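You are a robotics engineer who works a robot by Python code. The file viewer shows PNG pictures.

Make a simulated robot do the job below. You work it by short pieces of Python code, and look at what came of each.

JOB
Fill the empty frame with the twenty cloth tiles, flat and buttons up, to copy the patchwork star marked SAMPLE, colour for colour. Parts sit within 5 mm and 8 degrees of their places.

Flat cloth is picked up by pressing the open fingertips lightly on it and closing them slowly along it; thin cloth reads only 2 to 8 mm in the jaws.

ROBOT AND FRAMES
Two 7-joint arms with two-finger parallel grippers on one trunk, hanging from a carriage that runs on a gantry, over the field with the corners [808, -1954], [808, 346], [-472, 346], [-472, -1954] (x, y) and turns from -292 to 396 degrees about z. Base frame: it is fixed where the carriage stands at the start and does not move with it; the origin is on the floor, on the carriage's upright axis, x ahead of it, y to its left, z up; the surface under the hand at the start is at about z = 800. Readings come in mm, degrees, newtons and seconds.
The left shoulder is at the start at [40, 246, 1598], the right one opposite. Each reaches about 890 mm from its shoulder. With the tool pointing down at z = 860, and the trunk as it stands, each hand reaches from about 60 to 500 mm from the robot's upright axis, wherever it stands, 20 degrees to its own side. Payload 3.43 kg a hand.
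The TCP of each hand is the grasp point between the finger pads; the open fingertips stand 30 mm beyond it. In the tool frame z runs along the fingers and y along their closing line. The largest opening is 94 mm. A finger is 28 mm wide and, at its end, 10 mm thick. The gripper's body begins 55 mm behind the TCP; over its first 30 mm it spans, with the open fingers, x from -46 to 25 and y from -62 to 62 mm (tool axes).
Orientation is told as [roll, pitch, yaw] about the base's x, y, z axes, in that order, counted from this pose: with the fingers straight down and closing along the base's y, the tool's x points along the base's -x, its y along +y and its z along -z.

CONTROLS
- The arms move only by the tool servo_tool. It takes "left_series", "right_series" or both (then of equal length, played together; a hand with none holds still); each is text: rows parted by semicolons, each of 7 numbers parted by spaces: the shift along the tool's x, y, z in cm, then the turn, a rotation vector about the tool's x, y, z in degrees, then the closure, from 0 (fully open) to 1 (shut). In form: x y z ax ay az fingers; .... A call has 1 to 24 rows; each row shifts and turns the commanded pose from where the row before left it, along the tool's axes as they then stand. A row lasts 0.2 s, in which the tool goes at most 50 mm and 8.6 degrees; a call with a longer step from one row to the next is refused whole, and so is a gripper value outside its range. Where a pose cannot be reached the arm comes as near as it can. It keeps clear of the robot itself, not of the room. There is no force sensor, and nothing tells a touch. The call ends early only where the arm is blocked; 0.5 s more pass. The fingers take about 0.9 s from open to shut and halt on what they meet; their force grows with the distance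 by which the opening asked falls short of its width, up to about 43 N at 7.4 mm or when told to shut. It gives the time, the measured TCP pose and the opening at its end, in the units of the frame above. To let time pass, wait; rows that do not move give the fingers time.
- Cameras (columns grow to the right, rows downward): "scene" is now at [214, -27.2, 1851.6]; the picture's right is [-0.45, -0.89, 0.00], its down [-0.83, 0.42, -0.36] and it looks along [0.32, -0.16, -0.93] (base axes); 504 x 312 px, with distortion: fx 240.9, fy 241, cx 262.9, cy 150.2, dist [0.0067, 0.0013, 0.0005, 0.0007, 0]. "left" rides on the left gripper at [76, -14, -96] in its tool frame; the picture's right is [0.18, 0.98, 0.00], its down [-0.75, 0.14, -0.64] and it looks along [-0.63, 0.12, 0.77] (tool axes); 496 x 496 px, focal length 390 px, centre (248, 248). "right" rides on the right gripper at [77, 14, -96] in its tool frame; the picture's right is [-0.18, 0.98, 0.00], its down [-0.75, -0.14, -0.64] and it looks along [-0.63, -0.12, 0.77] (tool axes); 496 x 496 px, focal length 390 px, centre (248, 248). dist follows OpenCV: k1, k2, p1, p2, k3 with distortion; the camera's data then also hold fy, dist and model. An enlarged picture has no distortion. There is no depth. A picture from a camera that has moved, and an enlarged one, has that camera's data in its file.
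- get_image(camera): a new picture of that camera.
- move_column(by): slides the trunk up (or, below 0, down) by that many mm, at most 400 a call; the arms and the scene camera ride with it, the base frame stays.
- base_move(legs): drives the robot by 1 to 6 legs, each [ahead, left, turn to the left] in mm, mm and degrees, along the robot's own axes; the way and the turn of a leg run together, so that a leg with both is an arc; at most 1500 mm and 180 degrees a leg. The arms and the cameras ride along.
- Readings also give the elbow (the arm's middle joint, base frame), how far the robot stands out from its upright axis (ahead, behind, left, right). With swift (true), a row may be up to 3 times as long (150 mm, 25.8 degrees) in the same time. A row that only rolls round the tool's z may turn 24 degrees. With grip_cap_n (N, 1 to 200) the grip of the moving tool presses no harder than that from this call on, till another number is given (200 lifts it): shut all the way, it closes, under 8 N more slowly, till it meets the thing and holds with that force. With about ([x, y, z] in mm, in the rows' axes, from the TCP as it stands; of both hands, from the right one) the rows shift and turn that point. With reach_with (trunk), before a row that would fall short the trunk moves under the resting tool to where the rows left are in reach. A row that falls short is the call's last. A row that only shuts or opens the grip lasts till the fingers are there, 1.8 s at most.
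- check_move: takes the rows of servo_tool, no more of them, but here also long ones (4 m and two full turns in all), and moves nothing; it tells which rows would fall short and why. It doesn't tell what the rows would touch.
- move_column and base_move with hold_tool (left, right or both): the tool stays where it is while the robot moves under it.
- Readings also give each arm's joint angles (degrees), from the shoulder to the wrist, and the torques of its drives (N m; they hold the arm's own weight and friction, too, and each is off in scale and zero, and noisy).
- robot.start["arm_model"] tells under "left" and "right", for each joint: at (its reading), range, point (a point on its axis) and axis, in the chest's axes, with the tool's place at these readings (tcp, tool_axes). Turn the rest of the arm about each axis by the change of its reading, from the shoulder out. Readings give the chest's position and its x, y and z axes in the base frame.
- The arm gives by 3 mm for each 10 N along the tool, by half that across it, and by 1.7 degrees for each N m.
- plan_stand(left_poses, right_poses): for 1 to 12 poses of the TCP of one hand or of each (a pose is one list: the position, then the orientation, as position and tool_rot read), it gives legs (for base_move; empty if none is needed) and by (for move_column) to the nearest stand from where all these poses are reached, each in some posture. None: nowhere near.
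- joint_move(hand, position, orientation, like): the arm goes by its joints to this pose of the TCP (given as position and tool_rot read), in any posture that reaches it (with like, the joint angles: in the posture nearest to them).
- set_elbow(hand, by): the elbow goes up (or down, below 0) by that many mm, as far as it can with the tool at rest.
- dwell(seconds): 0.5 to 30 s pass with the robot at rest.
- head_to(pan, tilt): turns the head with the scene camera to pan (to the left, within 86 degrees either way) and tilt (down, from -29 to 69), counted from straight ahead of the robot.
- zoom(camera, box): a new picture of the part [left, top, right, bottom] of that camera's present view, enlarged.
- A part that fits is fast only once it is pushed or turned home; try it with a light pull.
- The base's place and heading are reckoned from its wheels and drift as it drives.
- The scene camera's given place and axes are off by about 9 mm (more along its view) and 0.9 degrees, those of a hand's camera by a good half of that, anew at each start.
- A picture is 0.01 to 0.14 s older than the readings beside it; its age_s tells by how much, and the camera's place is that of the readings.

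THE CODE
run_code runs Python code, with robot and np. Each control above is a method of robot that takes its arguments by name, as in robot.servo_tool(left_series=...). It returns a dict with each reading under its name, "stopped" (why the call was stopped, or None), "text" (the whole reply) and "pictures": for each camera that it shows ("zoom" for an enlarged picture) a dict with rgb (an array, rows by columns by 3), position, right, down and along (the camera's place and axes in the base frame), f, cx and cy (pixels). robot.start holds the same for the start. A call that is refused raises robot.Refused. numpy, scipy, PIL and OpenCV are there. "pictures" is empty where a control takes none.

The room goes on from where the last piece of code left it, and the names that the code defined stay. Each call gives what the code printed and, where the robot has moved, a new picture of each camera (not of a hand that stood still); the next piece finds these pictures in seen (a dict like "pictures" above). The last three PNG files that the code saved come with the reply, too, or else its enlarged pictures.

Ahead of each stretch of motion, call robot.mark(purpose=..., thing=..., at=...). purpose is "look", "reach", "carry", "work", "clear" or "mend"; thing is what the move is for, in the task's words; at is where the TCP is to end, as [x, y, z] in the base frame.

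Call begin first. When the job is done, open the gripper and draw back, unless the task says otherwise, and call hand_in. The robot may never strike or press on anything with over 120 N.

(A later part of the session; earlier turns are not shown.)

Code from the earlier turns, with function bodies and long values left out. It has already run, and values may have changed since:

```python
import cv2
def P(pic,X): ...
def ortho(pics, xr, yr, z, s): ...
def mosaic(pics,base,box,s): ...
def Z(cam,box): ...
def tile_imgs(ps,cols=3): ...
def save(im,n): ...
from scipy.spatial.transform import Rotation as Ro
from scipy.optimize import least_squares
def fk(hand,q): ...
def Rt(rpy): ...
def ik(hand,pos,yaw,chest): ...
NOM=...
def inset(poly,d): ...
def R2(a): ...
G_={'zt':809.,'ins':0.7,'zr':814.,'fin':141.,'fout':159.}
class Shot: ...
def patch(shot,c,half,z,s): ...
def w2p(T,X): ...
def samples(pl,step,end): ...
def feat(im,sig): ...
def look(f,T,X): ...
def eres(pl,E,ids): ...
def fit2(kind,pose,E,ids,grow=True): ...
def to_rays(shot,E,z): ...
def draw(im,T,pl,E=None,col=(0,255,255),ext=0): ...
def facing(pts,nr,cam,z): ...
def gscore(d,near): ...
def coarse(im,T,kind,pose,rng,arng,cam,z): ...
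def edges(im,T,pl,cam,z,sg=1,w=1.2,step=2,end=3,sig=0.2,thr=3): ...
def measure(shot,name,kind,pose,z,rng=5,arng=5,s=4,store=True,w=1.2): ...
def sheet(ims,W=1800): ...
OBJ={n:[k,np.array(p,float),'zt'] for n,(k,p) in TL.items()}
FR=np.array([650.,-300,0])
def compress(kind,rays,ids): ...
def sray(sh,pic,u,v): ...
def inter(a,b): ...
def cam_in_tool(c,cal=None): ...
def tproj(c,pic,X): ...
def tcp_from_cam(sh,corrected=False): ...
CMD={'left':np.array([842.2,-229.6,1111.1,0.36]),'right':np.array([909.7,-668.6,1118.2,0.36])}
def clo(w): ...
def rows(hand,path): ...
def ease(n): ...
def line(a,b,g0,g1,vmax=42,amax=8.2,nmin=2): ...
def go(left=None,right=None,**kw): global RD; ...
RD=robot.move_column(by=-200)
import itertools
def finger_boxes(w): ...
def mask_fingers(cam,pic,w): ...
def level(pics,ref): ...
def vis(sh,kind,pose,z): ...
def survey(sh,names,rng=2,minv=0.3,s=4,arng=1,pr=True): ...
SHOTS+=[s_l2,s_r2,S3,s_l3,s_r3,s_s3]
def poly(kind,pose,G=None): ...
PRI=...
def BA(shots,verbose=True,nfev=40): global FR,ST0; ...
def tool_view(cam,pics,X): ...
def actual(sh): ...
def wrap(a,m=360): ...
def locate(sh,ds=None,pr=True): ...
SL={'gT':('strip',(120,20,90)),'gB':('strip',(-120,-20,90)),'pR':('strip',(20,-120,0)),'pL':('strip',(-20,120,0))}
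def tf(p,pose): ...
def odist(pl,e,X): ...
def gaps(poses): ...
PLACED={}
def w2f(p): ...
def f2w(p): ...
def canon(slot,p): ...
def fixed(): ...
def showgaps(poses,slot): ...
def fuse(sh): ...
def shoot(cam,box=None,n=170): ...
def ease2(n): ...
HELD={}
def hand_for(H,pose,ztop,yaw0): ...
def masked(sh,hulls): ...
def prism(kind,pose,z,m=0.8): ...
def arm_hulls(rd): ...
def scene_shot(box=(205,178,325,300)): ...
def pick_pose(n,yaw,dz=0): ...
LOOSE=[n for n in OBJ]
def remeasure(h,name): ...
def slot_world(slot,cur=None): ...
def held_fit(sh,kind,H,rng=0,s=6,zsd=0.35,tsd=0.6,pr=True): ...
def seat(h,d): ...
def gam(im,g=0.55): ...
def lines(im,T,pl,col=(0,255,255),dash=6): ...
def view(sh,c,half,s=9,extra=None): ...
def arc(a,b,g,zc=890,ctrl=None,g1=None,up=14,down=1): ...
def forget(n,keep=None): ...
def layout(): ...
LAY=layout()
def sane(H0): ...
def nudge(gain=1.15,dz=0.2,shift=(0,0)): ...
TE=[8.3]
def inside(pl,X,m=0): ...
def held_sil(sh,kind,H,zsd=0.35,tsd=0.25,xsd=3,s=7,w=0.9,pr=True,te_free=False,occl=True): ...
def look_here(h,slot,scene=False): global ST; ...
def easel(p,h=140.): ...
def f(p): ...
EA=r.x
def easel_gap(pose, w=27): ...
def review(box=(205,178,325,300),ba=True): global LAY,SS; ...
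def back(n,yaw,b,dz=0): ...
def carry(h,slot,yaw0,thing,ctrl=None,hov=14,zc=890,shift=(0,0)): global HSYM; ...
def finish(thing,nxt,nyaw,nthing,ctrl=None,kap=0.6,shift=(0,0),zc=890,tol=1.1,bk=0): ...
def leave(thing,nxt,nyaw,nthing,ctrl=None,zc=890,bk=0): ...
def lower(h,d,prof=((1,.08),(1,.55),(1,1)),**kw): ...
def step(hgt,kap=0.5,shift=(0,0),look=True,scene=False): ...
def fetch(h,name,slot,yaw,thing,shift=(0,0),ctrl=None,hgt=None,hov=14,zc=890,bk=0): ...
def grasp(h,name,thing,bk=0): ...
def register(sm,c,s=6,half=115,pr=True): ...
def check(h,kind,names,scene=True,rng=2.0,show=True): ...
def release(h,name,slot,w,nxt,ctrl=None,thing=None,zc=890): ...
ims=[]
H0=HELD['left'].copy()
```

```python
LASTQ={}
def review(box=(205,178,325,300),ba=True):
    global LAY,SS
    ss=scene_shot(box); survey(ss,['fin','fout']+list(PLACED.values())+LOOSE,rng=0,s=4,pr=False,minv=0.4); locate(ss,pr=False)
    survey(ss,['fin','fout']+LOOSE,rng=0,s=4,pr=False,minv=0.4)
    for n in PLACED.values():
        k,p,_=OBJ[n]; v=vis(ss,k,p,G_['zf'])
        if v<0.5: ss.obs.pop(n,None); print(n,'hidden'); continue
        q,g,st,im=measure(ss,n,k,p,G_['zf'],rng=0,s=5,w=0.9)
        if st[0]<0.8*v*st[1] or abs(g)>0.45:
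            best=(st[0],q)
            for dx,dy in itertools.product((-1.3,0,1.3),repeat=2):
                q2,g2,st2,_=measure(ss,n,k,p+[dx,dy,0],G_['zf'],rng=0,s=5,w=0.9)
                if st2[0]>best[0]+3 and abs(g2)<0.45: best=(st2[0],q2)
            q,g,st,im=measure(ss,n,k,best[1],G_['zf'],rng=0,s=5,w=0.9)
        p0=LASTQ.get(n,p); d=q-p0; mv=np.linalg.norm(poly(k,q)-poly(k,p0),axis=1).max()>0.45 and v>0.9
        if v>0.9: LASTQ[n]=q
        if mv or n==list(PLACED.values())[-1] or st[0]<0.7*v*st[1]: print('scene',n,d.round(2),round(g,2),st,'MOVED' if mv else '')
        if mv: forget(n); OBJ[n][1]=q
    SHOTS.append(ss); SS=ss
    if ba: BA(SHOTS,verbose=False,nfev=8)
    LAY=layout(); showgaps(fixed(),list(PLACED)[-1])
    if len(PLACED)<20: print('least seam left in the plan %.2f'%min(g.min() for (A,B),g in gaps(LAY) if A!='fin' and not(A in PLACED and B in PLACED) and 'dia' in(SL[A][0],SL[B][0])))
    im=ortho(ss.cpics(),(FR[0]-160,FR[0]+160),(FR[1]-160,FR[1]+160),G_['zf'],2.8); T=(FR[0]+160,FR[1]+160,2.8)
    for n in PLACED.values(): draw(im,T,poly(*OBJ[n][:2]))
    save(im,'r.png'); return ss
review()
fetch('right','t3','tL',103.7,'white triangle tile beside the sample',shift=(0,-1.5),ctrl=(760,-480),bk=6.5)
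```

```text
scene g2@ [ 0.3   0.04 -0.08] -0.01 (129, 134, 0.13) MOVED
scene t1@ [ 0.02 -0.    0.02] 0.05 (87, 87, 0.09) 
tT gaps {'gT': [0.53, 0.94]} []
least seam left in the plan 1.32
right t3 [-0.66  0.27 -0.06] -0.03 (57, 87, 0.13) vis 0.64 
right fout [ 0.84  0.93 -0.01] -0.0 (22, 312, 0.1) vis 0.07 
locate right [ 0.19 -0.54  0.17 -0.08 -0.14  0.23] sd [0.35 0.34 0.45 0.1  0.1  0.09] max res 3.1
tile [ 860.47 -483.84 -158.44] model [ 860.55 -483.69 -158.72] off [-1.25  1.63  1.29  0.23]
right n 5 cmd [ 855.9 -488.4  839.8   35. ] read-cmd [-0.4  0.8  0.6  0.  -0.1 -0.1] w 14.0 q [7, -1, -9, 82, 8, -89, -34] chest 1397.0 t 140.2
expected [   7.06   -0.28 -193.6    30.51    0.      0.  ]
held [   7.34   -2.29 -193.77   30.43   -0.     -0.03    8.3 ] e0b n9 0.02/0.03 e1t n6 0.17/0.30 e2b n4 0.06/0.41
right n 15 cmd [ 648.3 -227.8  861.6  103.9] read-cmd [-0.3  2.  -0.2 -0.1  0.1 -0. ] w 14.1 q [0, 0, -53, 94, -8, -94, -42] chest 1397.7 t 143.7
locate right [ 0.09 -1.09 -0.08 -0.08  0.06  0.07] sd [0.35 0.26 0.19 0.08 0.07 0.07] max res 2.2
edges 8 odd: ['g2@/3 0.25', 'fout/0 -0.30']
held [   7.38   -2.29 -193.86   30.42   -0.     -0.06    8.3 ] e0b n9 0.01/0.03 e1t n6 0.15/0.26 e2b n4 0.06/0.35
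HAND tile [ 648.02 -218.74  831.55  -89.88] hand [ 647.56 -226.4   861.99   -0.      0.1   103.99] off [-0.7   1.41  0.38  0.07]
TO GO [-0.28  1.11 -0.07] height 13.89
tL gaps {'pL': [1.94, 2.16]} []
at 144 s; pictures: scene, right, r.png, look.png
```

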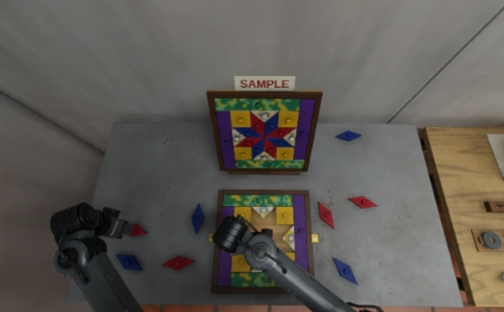

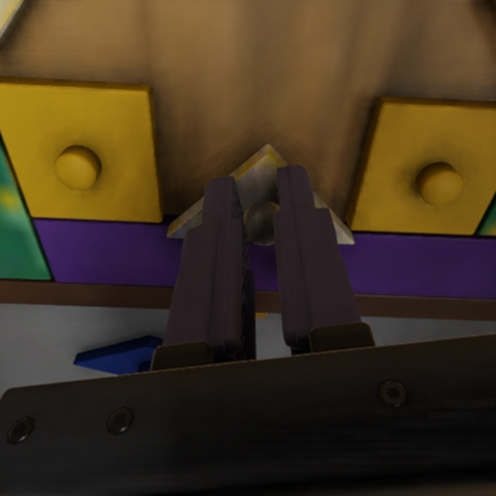

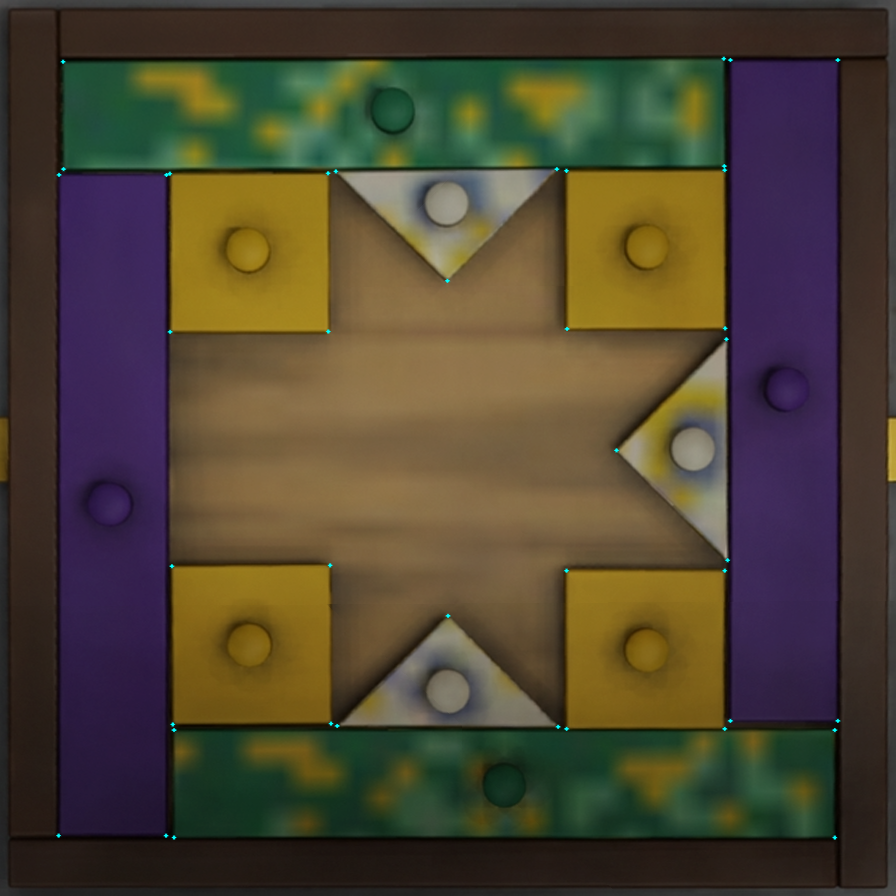

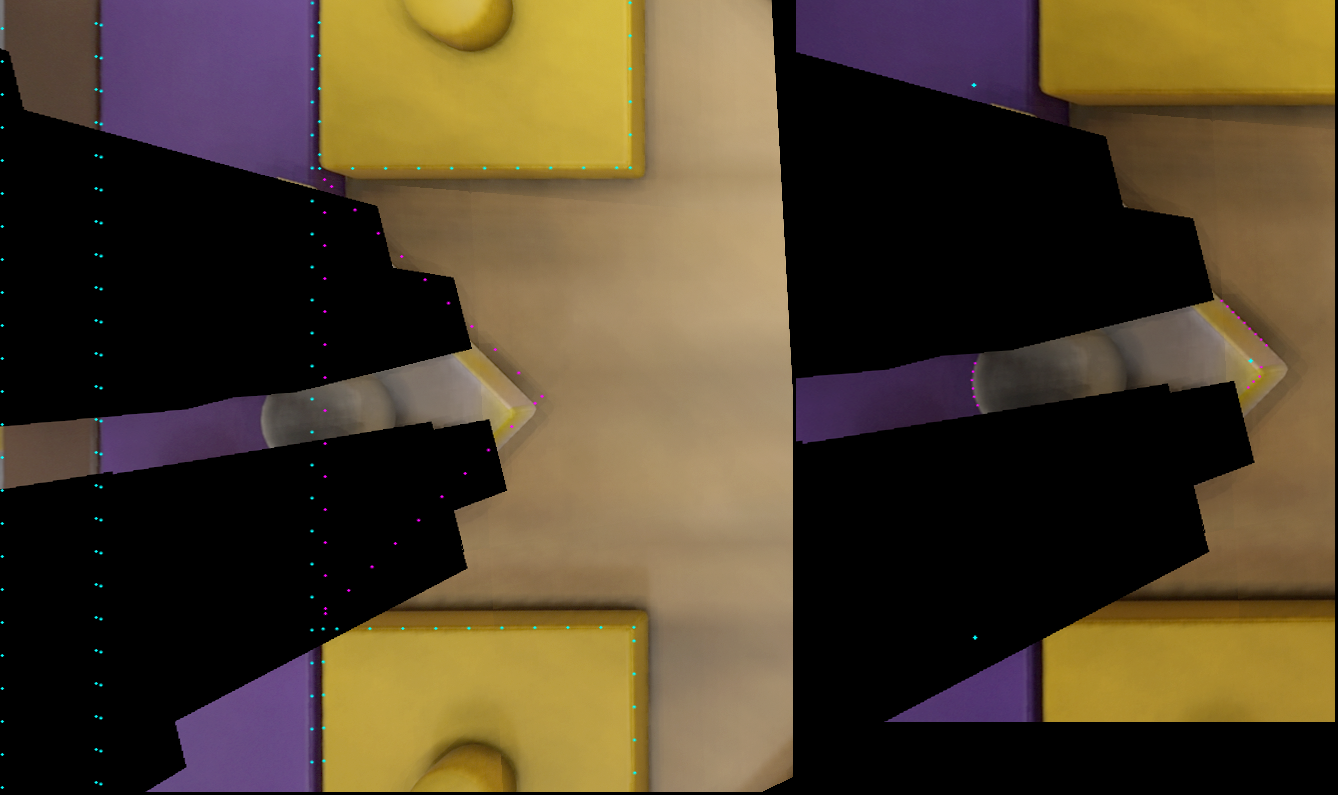

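```python
ims=[]
for c in('right','left'):
    pic=Z(c,[100,120,400,420]); w_=RD[c+'_gripper_width']
    yy,zz=np.meshgrid(np.arange(-45,45,1/9),np.arange(34,-58,-1/9))
    im=gam(tool_view(c,[pic],np.stack([np.full_like(yy,14.),yy,zz],-1)),.55)
    for sg in(-1,1):
        for o in(0,5,10,15,20):
            for z in range(30,-56,-5): cv2.circle(im,(int((45+sg*(w_/2+o))*9),int((34-z)*9)),1,(0,255,0) if z%10==0 else (255,255,0),-1)
    ims.append(im)
save(sheet(ims),'f.png')
```

```text
at 144 s; pictures: f.png
```

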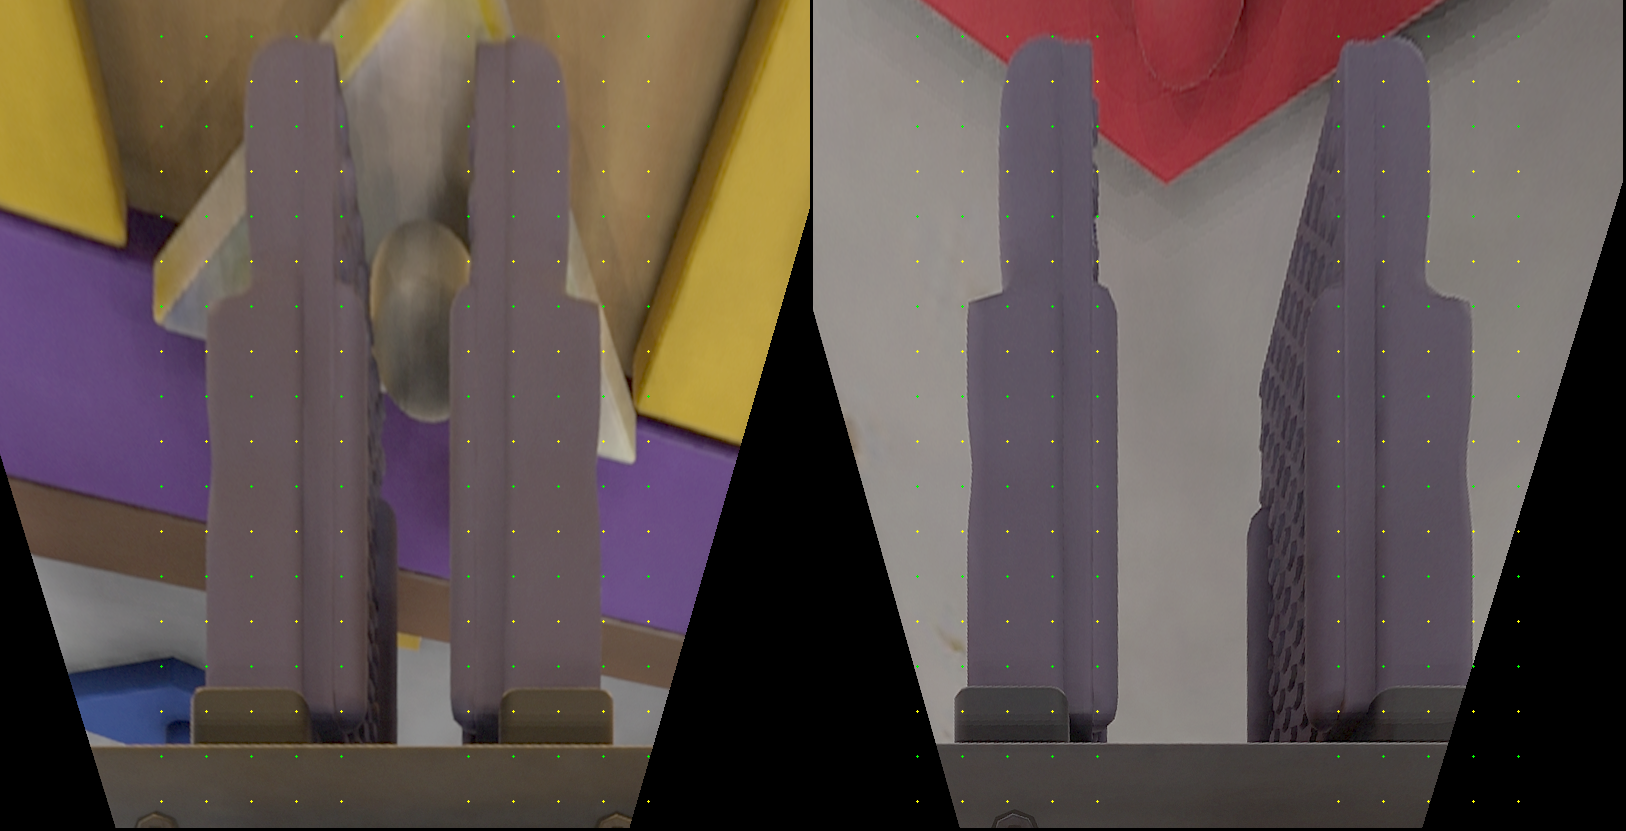

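```python
def finger_boxes(w):
    B=[]
    for sg in(1,-1):
        for (x0,x1),(y0,y1),(z0,z1) in(((-14,14),(w/2-.7,w/2+11.3),(0,30.3)),((-14,14),(w/2-3.2,w/2+15.2),(-50,3)),((-14,14),(w/2-1,w/2+17),(-60,-41))):
            B.append(np.array(list(itertools.product((x0,x1),(sg*y0,sg*y1),(z0,z1)))))
    B.append(np.array(list(itertools.product((-46,27),(-75,75),(-55,-70)))))
    return B
def held_sil(sh,kind,H,zsd=0.35,tsd=0.25,xsd=3,s=7,w=0.9,pr=True,te_free=False,occl=True):
    t=tcp_from_cam(sh,True); Rh=Ro.from_euler('xyz',t[3:],degrees=True).as_matrix(); p,Rc=sh.pose(); pl=poly(kind,(0,0,0))
    def world(H):
        R=Rh@Ro.from_euler('zxy',[H[2],H[4],H[5]],degrees=True).as_matrix(); return t[:3]+Rh@[H[0],H[1],-H[3]],R
    H0=np.array(H,float); x=np.r_[H0,TE[0]]; H0[[4,5]]*=0.5
    c,R=world(H); hf=np.abs(pl@R[:2,:2].T).max(0)+12; z=c[2]; im,T=patch(sh,c,hf,z,s); f=feat(im,1.0); imf=im.astype(np.float32)
    pts,nr,ids=samples(pl,0.8,2.5)
    for it in range(3):
        c,R=world(x[:6]); o=(p-c)@R; fac=((o[:2]-pts)*nr).sum(1)>0
        X=c+np.c_[pts,-x[6]*fac]@R.T; D=X-p; Q=p[:2]+D[:,:2]*((z-p[2])/D[:,2])[:,None]; N=nr@R[:2,:2].T
        ok=np.ones(len(pts),bool)
        for hh in(5,10.5): ok&=np.linalg.norm(Q-(p[:2]+(c[:2]-p[:2])*(p[2]-z)/(p[2]-z-hh)),axis=1)>9.8
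        if occl:
            Qn=p[:2]+D[:,:2]*((G_['zf']-p[2])/D[:,2])[:,None]; low=X[:,2]<G_['zf']
            for n in PLACED.values():
                ok&=~(low&inside(poly(*OBJ[n][:2]),Qn,0.6))
        ts=np.arange(-w-.2,w+.21,0.05); tg=N[:,::-1]*[1,-1]
        prf=sum(look(f,T,(Q+tg*u)[:,None]+N[:,None]*ts[None,:,None]) for u in(-.4,0,.4))/3
        g=np.linalg.norm(prf[:,8:]-prf[:,:-8],axis=-1); tt=ts[4:-4]; k=g.argmax(1)
        ok&=(g.max(1)>4)&(k>0)&(k<len(tt)-1)
        for u in(-w-.5,w+.5):
            for v in(-.8,.8): ok&=look(imf,T,Q+N*u+tg*v).sum(-1)>2
        E=Q+N*tt[k][:,None]; d=(np.c_[E,np.full(len(E),z)]-p)[ok]; ii=ids[ok]; ff=fac[ok]
        cnt=np.bincount(ii,minlength=4); wt=np.sqrt(np.minimum(2.5/np.maximum(cnt,1),0.3))[ii]
        sd=np.array([xsd,0.3 if kind=='strip' else min(xsd,0.5),xsd,zsd,tsd,tsd,2 if te_free else 0.02])
        def raw(x):
            c,R=world(x[:6]); o=(p-c)@R; v=d@R; return eres(pl,o[:2]-v[:,:2]*((o[2]+x[6]*ff)/v[:,2])[:,None],ii)
        def res(x):
            r=raw(x)/0.1; return np.r_[wt*np.sign(r)*np.sqrt(4*np.log1p(r*r/4)),(x-np.r_[H0,TE[0]])/sd]
        x=least_squares(res,x).x
    c,R=world(x[:6]); r=raw(x)
    if pr: print('held',x[:6].round(2),' '.join('e%d%s n%d %.2f/%.2f'%(e,'b' if ff[ii==e][0] else 't',(ii==e).sum(),np.median(r[ii==e]),r[ii==e].std()) for e in np.unique(ii)))
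    im=gam(im,.7); draw(im,T,pl@R[:2,:2].T+c[:2],E[ok])
    return x[:6],np.r_[c,np.degrees(np.arctan2(R[1,0],R[0,0]))],im
s2=shoot('right'); s2.d=ST['sm'].d; H,w,im=held_sil(s2,'tri',np.array([6.2,0,-193.7,30.6,0,0]),zsd=0.1,tsd=0.1,w=1.2); HELD['right']=H
look_here('right','tL');
```

```text
held [   5.96    0.17 -193.53   30.59   -0.01    0.01] e0b n37 0.00/0.05 e1t n8 -0.00/0.04 e2b n21 0.00/0.04
locate right [-0.02 -1.17 -0.13 -0.04  0.01  0.1 ] sd [0.36 0.25 0.19 0.08 0.07 0.07] max res 1.7
edges 7 odd: []
held [   6.05    0.13 -193.54   30.58   -0.03    0.01] e0b n38 0.00/0.04 e1t n8 0.05/0.05 e2b n23 0.00/0.04
HAND tile [ 645.89 -220.67  831.36  -89.52] hand [ 647.45 -226.48  861.95   -0.06    0.07  104.02] off [-0.81  1.33  0.33  0.1 ]
TO GO [ 1.84  3.04 -0.43] height 13.70
tL gaps {'pL': [3.62, 4.34]} []
at 144 s; pictures: look.png
```

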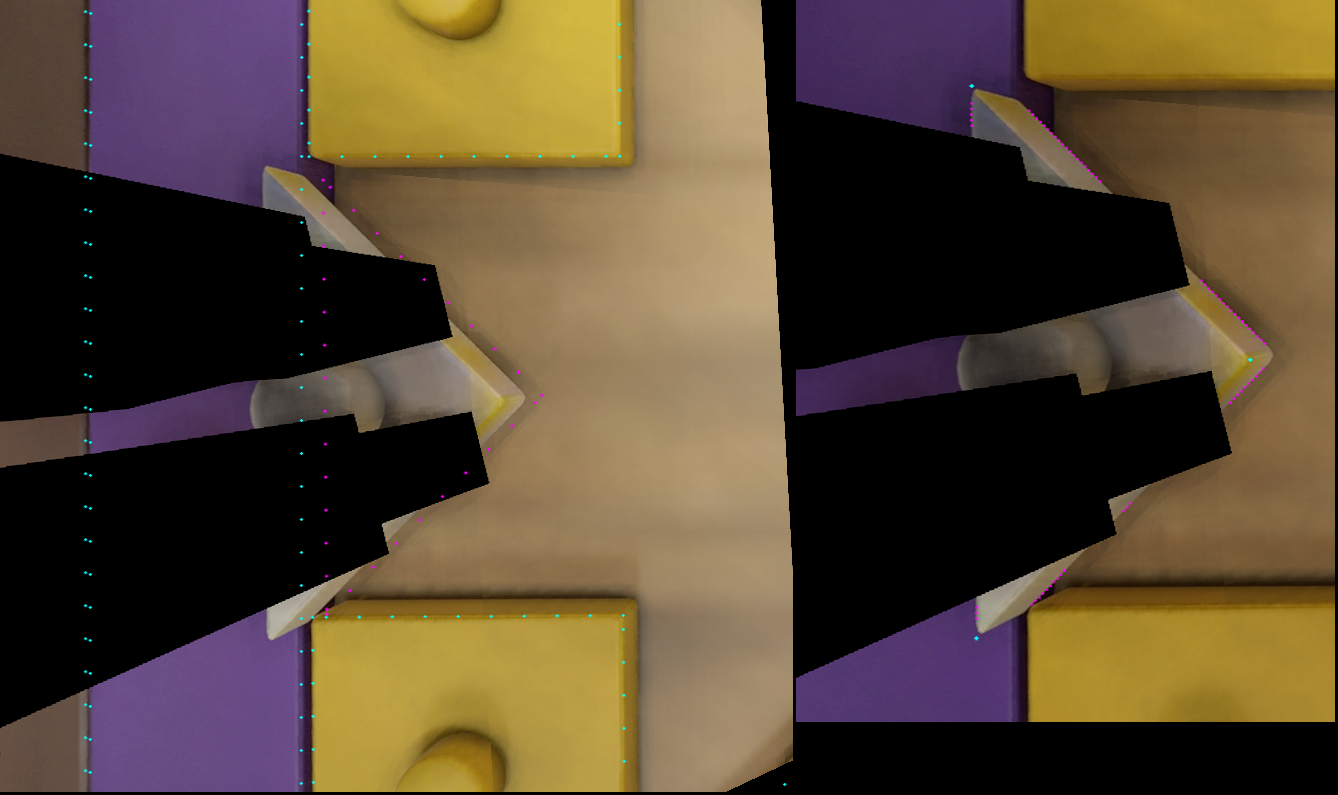

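```python
H0=HELD['right'].copy()
step(3,0.5,(0,-0.7))
b=back('bR1',OBJ['bR1'][1][2]-90,4,42); print([float(easel_gap(q).min()) for q in arc(CMD['right'],b,1,ctrl=(720,-620),down=0)])
if sane(H0): finish('white triangle tile','bR1',OBJ['bR1'][1][2]-90,'far blue diamond tile',shift=(0,0.4),ctrl=(720,-620),bk=4)
```

```text
move [  1.94   2.5  -11.13  -0.23]
right n 3 cmd [ 650.2 -225.3  850.5  103.7] read-cmd [-1.3  0.8  0.6 -0.1  0.1  0.2] w 14.1 q [0, 0, -54, 92, -8, -92, -42] chest 1397.7 t 144.5
locate right [-0.21 -0.21 -0.02 -0.02 -0.02  0.07] sd [0.37 0.3  0.42 0.09 0.08 0.07] max res 1.5
edges 6 odd: ['p1@/2 0.25']
held [   6.09    0.02 -193.58   30.58   -0.03    0.01] e0b n38 -0.00/0.02 e1t n8 -0.00/0.04 e2b n23 0.00/0.02
HAND tile [ 647.31 -218.86  820.74  -89.59] hand [ 648.7  -224.74  851.33   -0.17    0.09  103.99] off [-1.5   0.56  0.85  0.3 ]
TO GO [ 0.43  1.23 -0.36] height 3.08
tL gaps {'pL': [1.86, 2.48]} []
[181.4, 187.5, 187.4, 179.9, 165.0, 147.7, 129.0, 108.3, 94.4, 100.6, 97.8, 78.7, 70.1, 79.9, 92.6, 101.0, 103.0]
move [ 0.13  1.37 -3.59 -0.16]
right n 3 cmd [ 650.3 -223.9  846.9  103.5] read-cmd [-2.   0.8  1.8  0.   0.   0.4] w 14.4 q [0, -1, -54, 91, -8, -91, -41] chest 1397.8 t 145.4
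locate right [ 0.13 -0.73 -0.07 -0.04 -0.11  0.12] sd [0.37 0.29 0.41 0.09 0.08 0.07] max res 1.9
edges 6 odd: ['p1@/2 0.25']
held [   6.05   -0.07 -193.61   30.59   -0.03    0.01] e0b n37 0.00/0.03 e1t n7 -0.05/0.04 e2b n22 -0.01/0.14
HAND tile [ 646.9  -217.29  817.98  -89.58] hand [ 648.25 -223.21  848.56   -0.1    -0.03  104.03] off [-2.07  0.73  1.67  0.5 ]
TO GO [ 0.84 -0.34 -0.37] height 0.32
tL gaps {'pL': [0.28, 0.92]} []
right n 1 cmd [ 650.3 -223.9  846.9  103.5] read-cmd [-1.7  1.   1.5  0.1  0.   0.1] w 26.5 q [0, -1, -54, 91, -8, -91, -41] chest 1397.8 t 146.4
right n 17 cmd [1016.  -631.   881.8    3.4] read-cmd [ 0.2  1.7 -1.2  0.3  0.   0.2] w 26.4 q [41, 3, 8, 38, 14, -80, -25] chest 1397.8 t 150.4
scene p1@ [0.46 0.1  0.03] -0.29 (125, 134, 0.13) MOVED
scene t3@ [ 0.11  0.13 -0.38] -0.03 (87, 87, 0.09) 
tL gaps {'pL': [0.37, 0.39]} []
least seam left in the plan 1.29
at 150 s; pictures: scene, right, look.png, r.png
```

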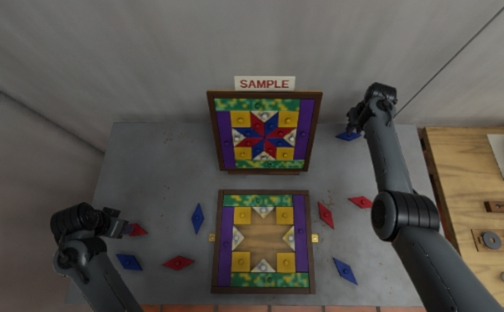

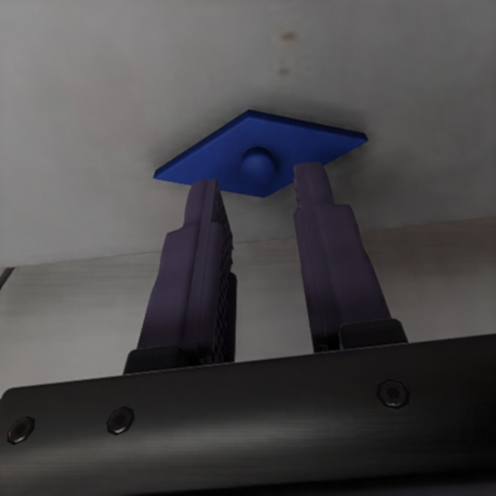

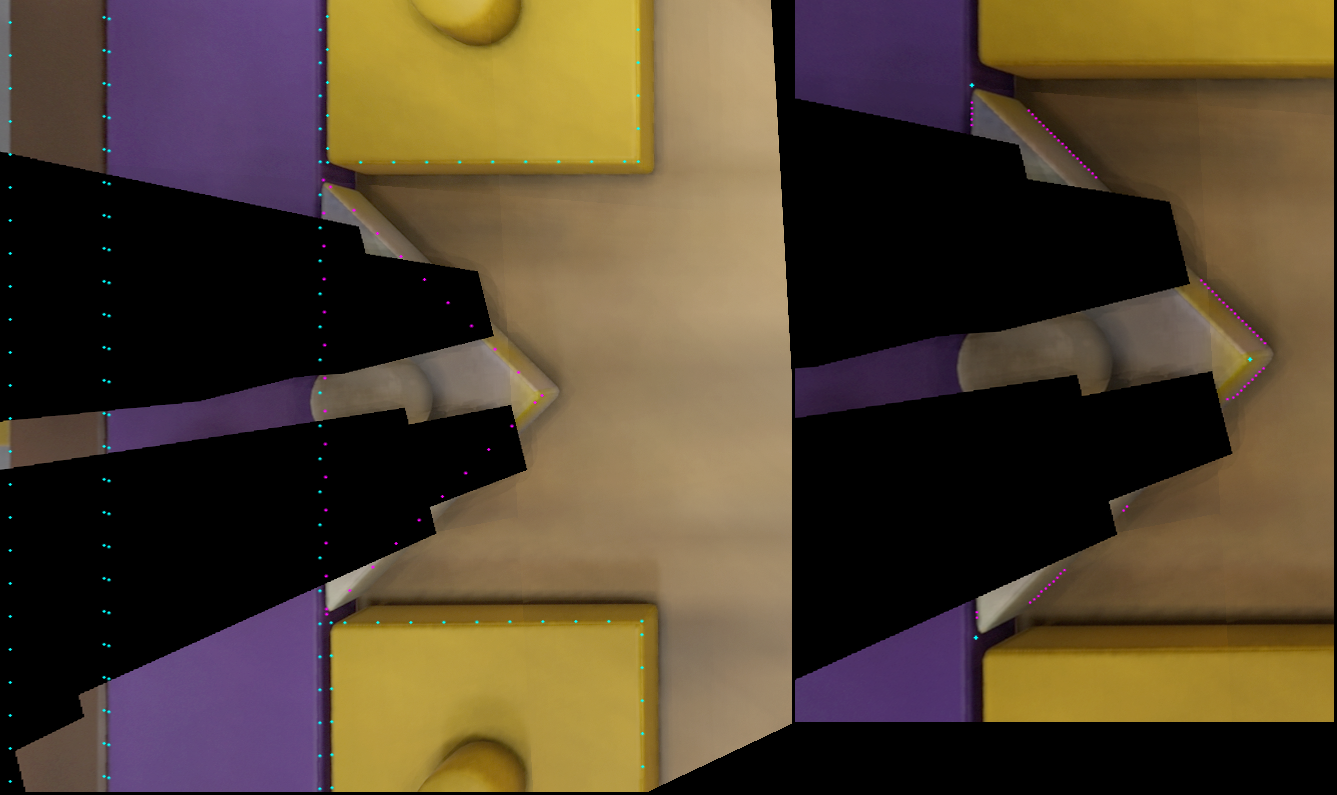

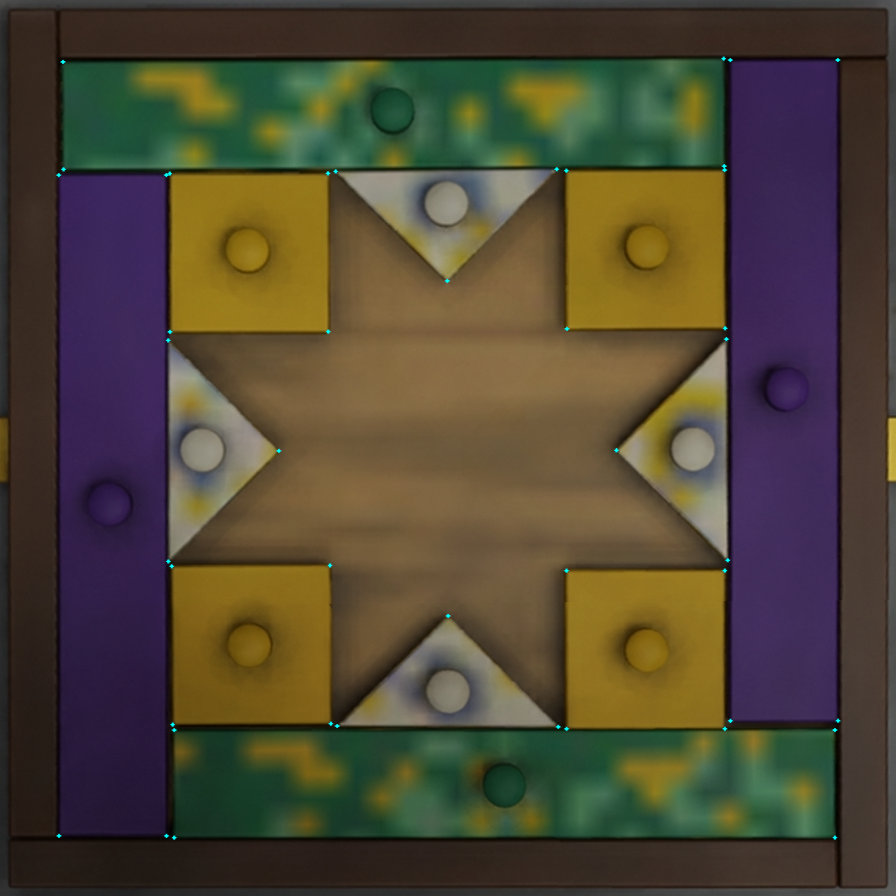

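```python
for h,n in(('left','rL2'),('right','bR1')):
    sh=shoot(h); survey(sh,[n],rng=2,pr=False); locate(sh,pr=False); a=actual(sh); p=OBJ[n][1]
    H=np.r_[R2(a[3]).T@(p[:2]-a[:2]),p[2]-a[3],a[2]-G_['zt'],0,0]; print(H.round(2)); held_sil(sh,'dia',H,zsd=0.02,tsd=0.02,occl=False)
print(G_['i_dia'])
FIRST={('d0','sTL'),('d0','tT'),('d7','tT'),('d1','sTL'),('d6','sTR'),('d2','tL'),('d5','tR'),('d3','sBL')}
def layout():
    fx=fixed(); fr=[n for n in SL if n not in fx]
    if not fr: return fx
    x0=np.concatenate([np.array(SL[n][1])*[.995,.995,1] for n in fr])
    def ps(x): return dict(fx,**{n:x[3*i:3*i+3] for i,n in enumerate(fr)})
    def bonus(A,B): return 0.8 if (A,B) in FIRST or (B,A) in FIRST else 0.9 if SL[A][0]=='strip' else 0
    def res(x): return np.r_[np.concatenate([np.exp(-np.maximum(g+bonus(A,B)-1.3,-3)/0.8) for (A,B),g in gaps(ps(x)) if B in fr or A in fr]),(x-x0)*np.tile([.02,.02,.3],len(fr))]
    return ps(least_squares(res,x0,ftol=1e-5).x)
def entry_shift(slot,m=1.2):
    pl=tf(NOM['dia'],SL[slot][1]); A=[];b=[]
    for (P1,P2),g in gaps(LAY):
        if slot in(P1,P2):
            o=P2 if P1==slot else P1
            if SL[o][0] in('sq','tri'):
                e=np.argmin([np.linalg.norm((pl[i]+pl[(i+1)%4])/2-np.array(SL[o][1][:2])) for i in range(4)]); t=pl[(e+1)%4]-pl[e]; t/=np.linalg.norm(t)
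                A.append([t[1],-t[0]]); b.append(-m if (slot,o) in FIRST else 0)
    return np.linalg.solve(A,b)
LAY=layout()
for s_ in('d0','d7','d1','d6','d2','d5','d3','d4'): showgaps(LAY,s_); print('   from nominal',(LAY[s_]-np.array(SL[s_][1])*[.9875,.9875,1]).round(2),'entry',entry_shift(s_).round(2))
```

```text
[-1.06  0.15 90.34 72.49  0.    0.  ]
held [-1.08 -0.44 90.29 72.49  0.   -0.  ] e0b n64 0.10/0.04 e1b n64 0.15/0.03 e2t n38 0.11/0.03 e3t n47 0.15/0.15
[ 2.81 -0.5  89.96 70.91  0.    0.  ]
held [ 2.62 -1.44 90.05 70.91 -0.    0.  ] e0b n64 0.05/0.02 e1b n64 0.05/0.02 e2t n39 0.10/0.05 e3t n38 0.05/0.07
1.0653022261955707
d0 gaps {'gT': [1.78], 'sTL': [1.56, 1.28], 'tT': [1.28, 1.49], 'd1': [2.11, 2.09], 'd7': [2.15, 2.13]} []
   from nominal [1.19 1.03 0.34] entry [-2.9 -1.2]
d7 gaps {'gT': [2.12], 'sTR': [2.26, 2.08], 'tT': [1.43, 1.63], 'd0': [2.15, 2.13], 'd6': [2.33, 2.22]} []
   from nominal [0.97 0.2  0.36] entry [-1.7 -0. ]
d1 gaps {'pL': [1.79], 'sTL': [1.09, 0.79], 'tL': [2.03, 2.38], 'd0': [2.11, 2.09], 'd2': [1.86, 1.57]} []
   from nominal [0.54 1.5  0.37] entry [-1.2 -1.2]
d6 gaps {'pR': [2.54], 'sTR': [1.67, 1.6], 'tR': [2.26, 2.32], 'd5': [2.73, 2.24], 'd7': [2.33, 2.22]} []
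   from nominal [ 0.69 -0.92  0.25] entry [-1.2  1.2]
d2 gaps {'pL': [2.57], 'sBL': [1.83, 1.6], 'tL': [1.06, 1.12], 'd1': [1.86, 1.57], 'd3': [1.84, 1.93]} []
   from nominal [0.24 0.88 0.07] entry [-0.  -1.7]
d5 gaps {'pR': [2.07], 'sBR': [2.61, 2.36], 'tR': [0.99, 1.55], 'd4': [1.91, 2.0], 'd6': [2.73, 2.24]} []
   from nominal [-0.66 -1.39 -0.25] entry [-0.   1.7]
d3 gaps {'gB': [2.95], 'sBL': [0.98, 1.3], 'tB': [2.01, 1.8], 'd2': [1.84, 1.93], 'd4': [1.85, 1.97]} []
   from nominal [-0.29  0.65 -0.02] entry [ 1.2 -1.2]
d4 gaps {'gB': [3.19], 'sBR': [1.84, 1.99], 'tB': [1.92, 2.0], 'd3': [1.85, 1.97], 'd5': [1.91, 2.0]} []
   from nominal [-0.02  0.1  -0.15] entry [-0. -0.]
at 150 s; pictures: 1077_zoom.png, 1078_zoom.png, 1079_zoom.png
```

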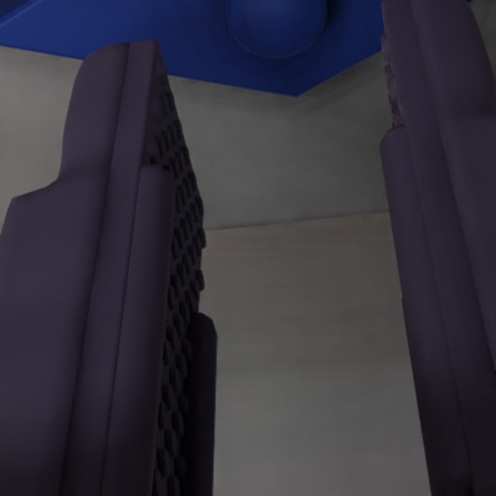

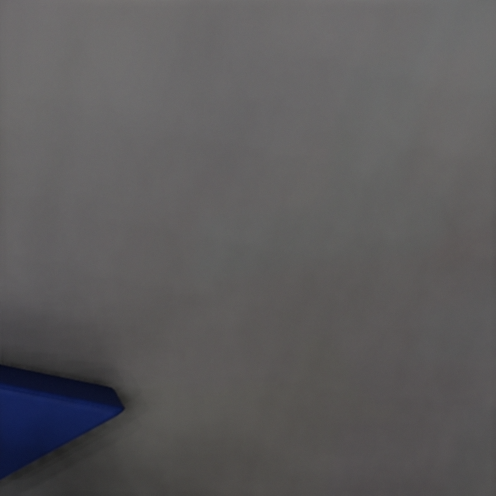

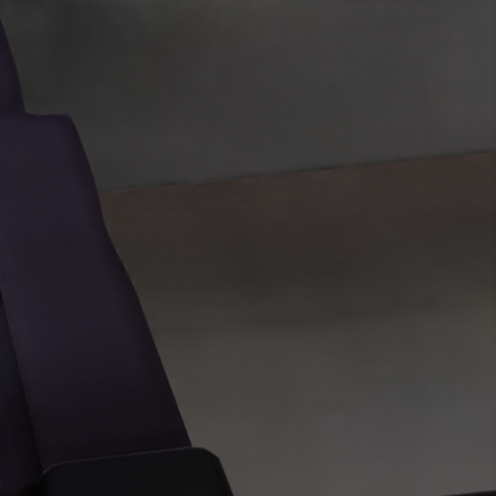

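```python
PRI['i_dia']=(0.96,0.003); G_['i_dia']=0.96; LAY=layout()
def dfetch(h,name,slot,yaw,thing,ctrl=None,bk=0):
    global H0,ES
    assert name[0]==('r' if int(slot[1])%2==0 else 'b')
    if not grasp(h,name,thing,bk): print('GRASP DOUBTFUL'); return
    H0=HELD[h].copy(); ES=entry_shift(slot,0.9)
    if carry(h,slot,yaw,thing,shift=ES,ctrl=ctrl): look_here(h,slot); print('entry shift',ES.round(2),'sane',sane(H0))
dfetch('left','rL2','d0',-67.5,'red diamond tile')
```

```text
left rL2 [-0.21 -0.17  0.46] -0.11 (66, 100, 0.17) vis 0.87 
locate left [-0.14  0.03  0.36  0.09 -0.04 -0.17] sd [0.34 0.35 0.44 0.1  0.1  0.09] max res 2.0
tile [670.66 128.53  77.83] model [670.78 128.76  77.46] off [ 0.73  0.28  0.98 -0.32]
left n 5 cmd [670.6 128.3 839.9 -12.5] read-cmd [ 2.1  1.1 -0.6 -0.1  0.  -0.2] w 14.1 q [-9, -9, 42, 103, -23, -90, -33] chest 1397.7 t 152.9
expected [-1.43 -1.45 90.22 30.5   0.    0.  ]
held [-1.72 -0.01 89.95 30.67 -0.01  0.01] e0b n64 -0.00/0.02 e1b n64 -0.02/0.03 e2t n32 0.00/0.04 e3t n23 -0.21/0.19
left n 16 cmd [ 696.6 -285.5  862.1  -67.1] read-cmd [ 1.3 -1.2 -0.1 -0.1  0.   0.1] w 14.1 q [-6, 3, -36, 100, -14, -94, -18] chest 1397.5 t 157.1
locate left [-0.88  0.46  0.54 -0.02  0.03  0.04] sd [0.26 0.28 0.27 0.09 0.09 0.09] max res 0.9
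edges 6 odd: []
held [-1.66 -0.03 90.01 30.69 -0.04  0.01] e0b n64 0.00/0.09 e1b n64 -0.05/0.03 e2t n32 -0.00/0.03 e3t n23 -0.05/0.09
HAND tile [ 696.73 -284.45  831.88   23.04] hand [ 697.48 -285.94  862.57   -0.14   -0.    -66.98] off [ 0.92 -0.42  0.51  0.08]
TO GO [ 1.67  1.9  -0.14] height 14.21
d0 gaps {'gT': [3.21], 'sTL': [3.36, 2.91], 'tT': [1.15, 1.19]} []
entry shift [-2.17 -0.9 ] sane True
at 157 s; pictures: scene, left, look.png
```

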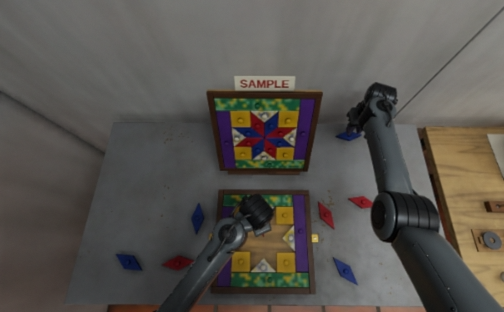

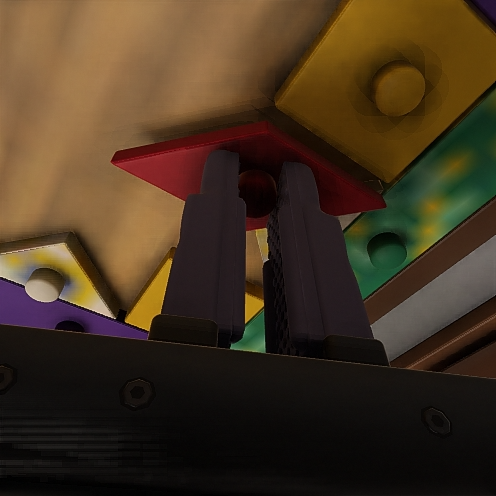

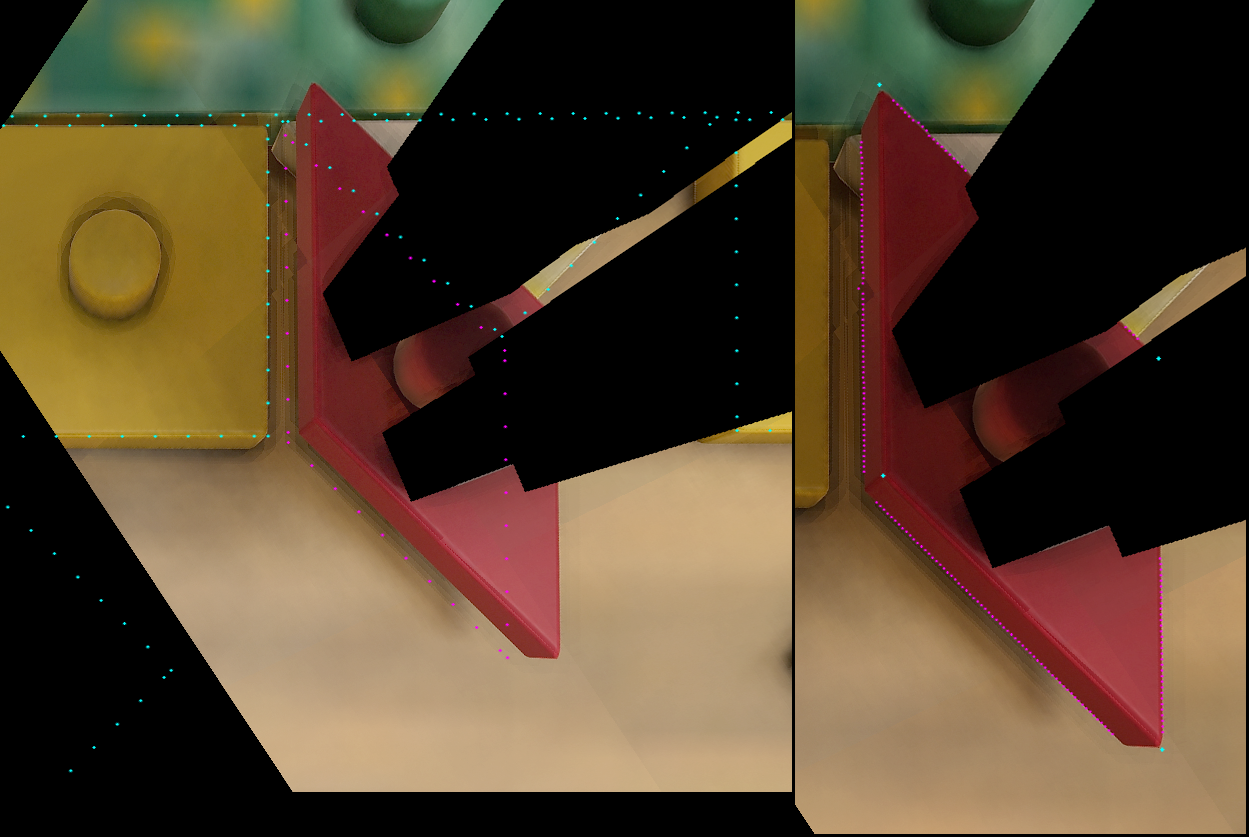

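```python
def dplace(thing,nxt,nyaw,nthing,ctrl=None,bk=0):
    step(3,0.5,ES*0.8)
    if not sane(H0) or ST['w'][2]-G_['zf']>4.6: print('HOLD'); return
    finish(thing,nxt,nyaw,nthing,ctrl=ctrl,bk=bk,tol=1.3)
dplace('red diamond tile','bL2',OBJ['bL2'][1][2]-90,'blue diamond tile')
```

```text
move [  0.21   0.72 -11.3   -0.  ]
left n 3 cmd [ 696.8 -284.8  850.8  -67.1] read-cmd [ 0.3  0.5 -0.3 -0.1  0.   0.1] w 14.1 q [-6, 3, -36, 99, -14, -92, -18] chest 1397.5 t 158.1
locate left [-0.06  0.14  0.24 -0.02 -0.05  0.02] sd [0.26 0.29 0.43 0.1  0.1  0.1 ] max res 0.7
edges 5 odd: []
held [-1.63  0.1  90.1  30.7  -0.04  0.02] e1b n64 -0.05/0.05 e2t n32 0.01/0.03 e3t n23 -0.05/0.17
HAND tile [ 696.6  -282.69  820.74   23.17] hand [ 697.14 -284.19  851.44   -0.02   -0.08  -66.93] off [0.37 0.62 0.69 0.13]
TO GO [ 1.8   0.14 -0.28] height 3.07
d0 gaps {'gT': [3.38], 'sTL': [1.61, 1.03], 'tT': [2.59, 2.49]} []
move [ 1.81  0.21 -3.38 -0.08]
left n 3 cmd [ 698.6 -284.6  847.4  -67.1] read-cmd [ 0.7 -0.7  1.7 -0.1  0.   0.1] w 14.3 q [-5, 3, -36, 98, -14, -92, -18] chest 1397.5 t 158.8
locate left [-0.22 -0.01 -0.02 -0.03 -0.01  0.02] sd [0.26 0.6  0.43 0.11 0.1  0.11] max res 0.9
edges 4 odd: []
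held [-1.53 -0.08 89.85 30.69 -0.01  0.  ] e1b n64 -0.00/0.26 e2t n32 -0.00/0.04 e3t n22 0.00/0.03
HAND tile [ 698.28 -283.58  818.13   22.86] hand [ 699.01 -284.91  848.82   -0.11   -0.04  -66.99] off [ 0.43 -0.32  1.45  0.15]
TO GO [0.11 1.02 0.03] height 0.46
d0 gaps {'gT': [1.59], 'sTL': [2.47, 2.19], 'tT': [0.5, 0.72]} []
left n 1 cmd [ 698.6 -284.6  847.4  -67.1] read-cmd [ 0.8 -0.7  1.3  0.   0.   0.1] w 27.4 q [-5, 3, -36, 98, -14, -92, -18] chest 1397.5 t 159.6
left n 13 cmd [573.9 120.7 881.9 -27. ] read-cmd [ 0.2  0.4 -0.  -0.2  0.  -0.3] w 27.4 q [-23, -12, 32, 119, 38, -95, -100] chest 1397.6 t 163.3
scene p1@ [-0.57  0.11  0.02] -0.31 (126, 134, 0.11) MOVED
scene rL2@ [-0.59  0.05  0.16] -0.19 (99, 100, 0.1) MOVED
d0 gaps {'gT': [2.34], 'sTL': [2.42, 1.97], 'tT': [1.16, 1.25]} []
least seam left in the plan 0.65
at 163 s; pictures: scene, left, look.png, r.png
```

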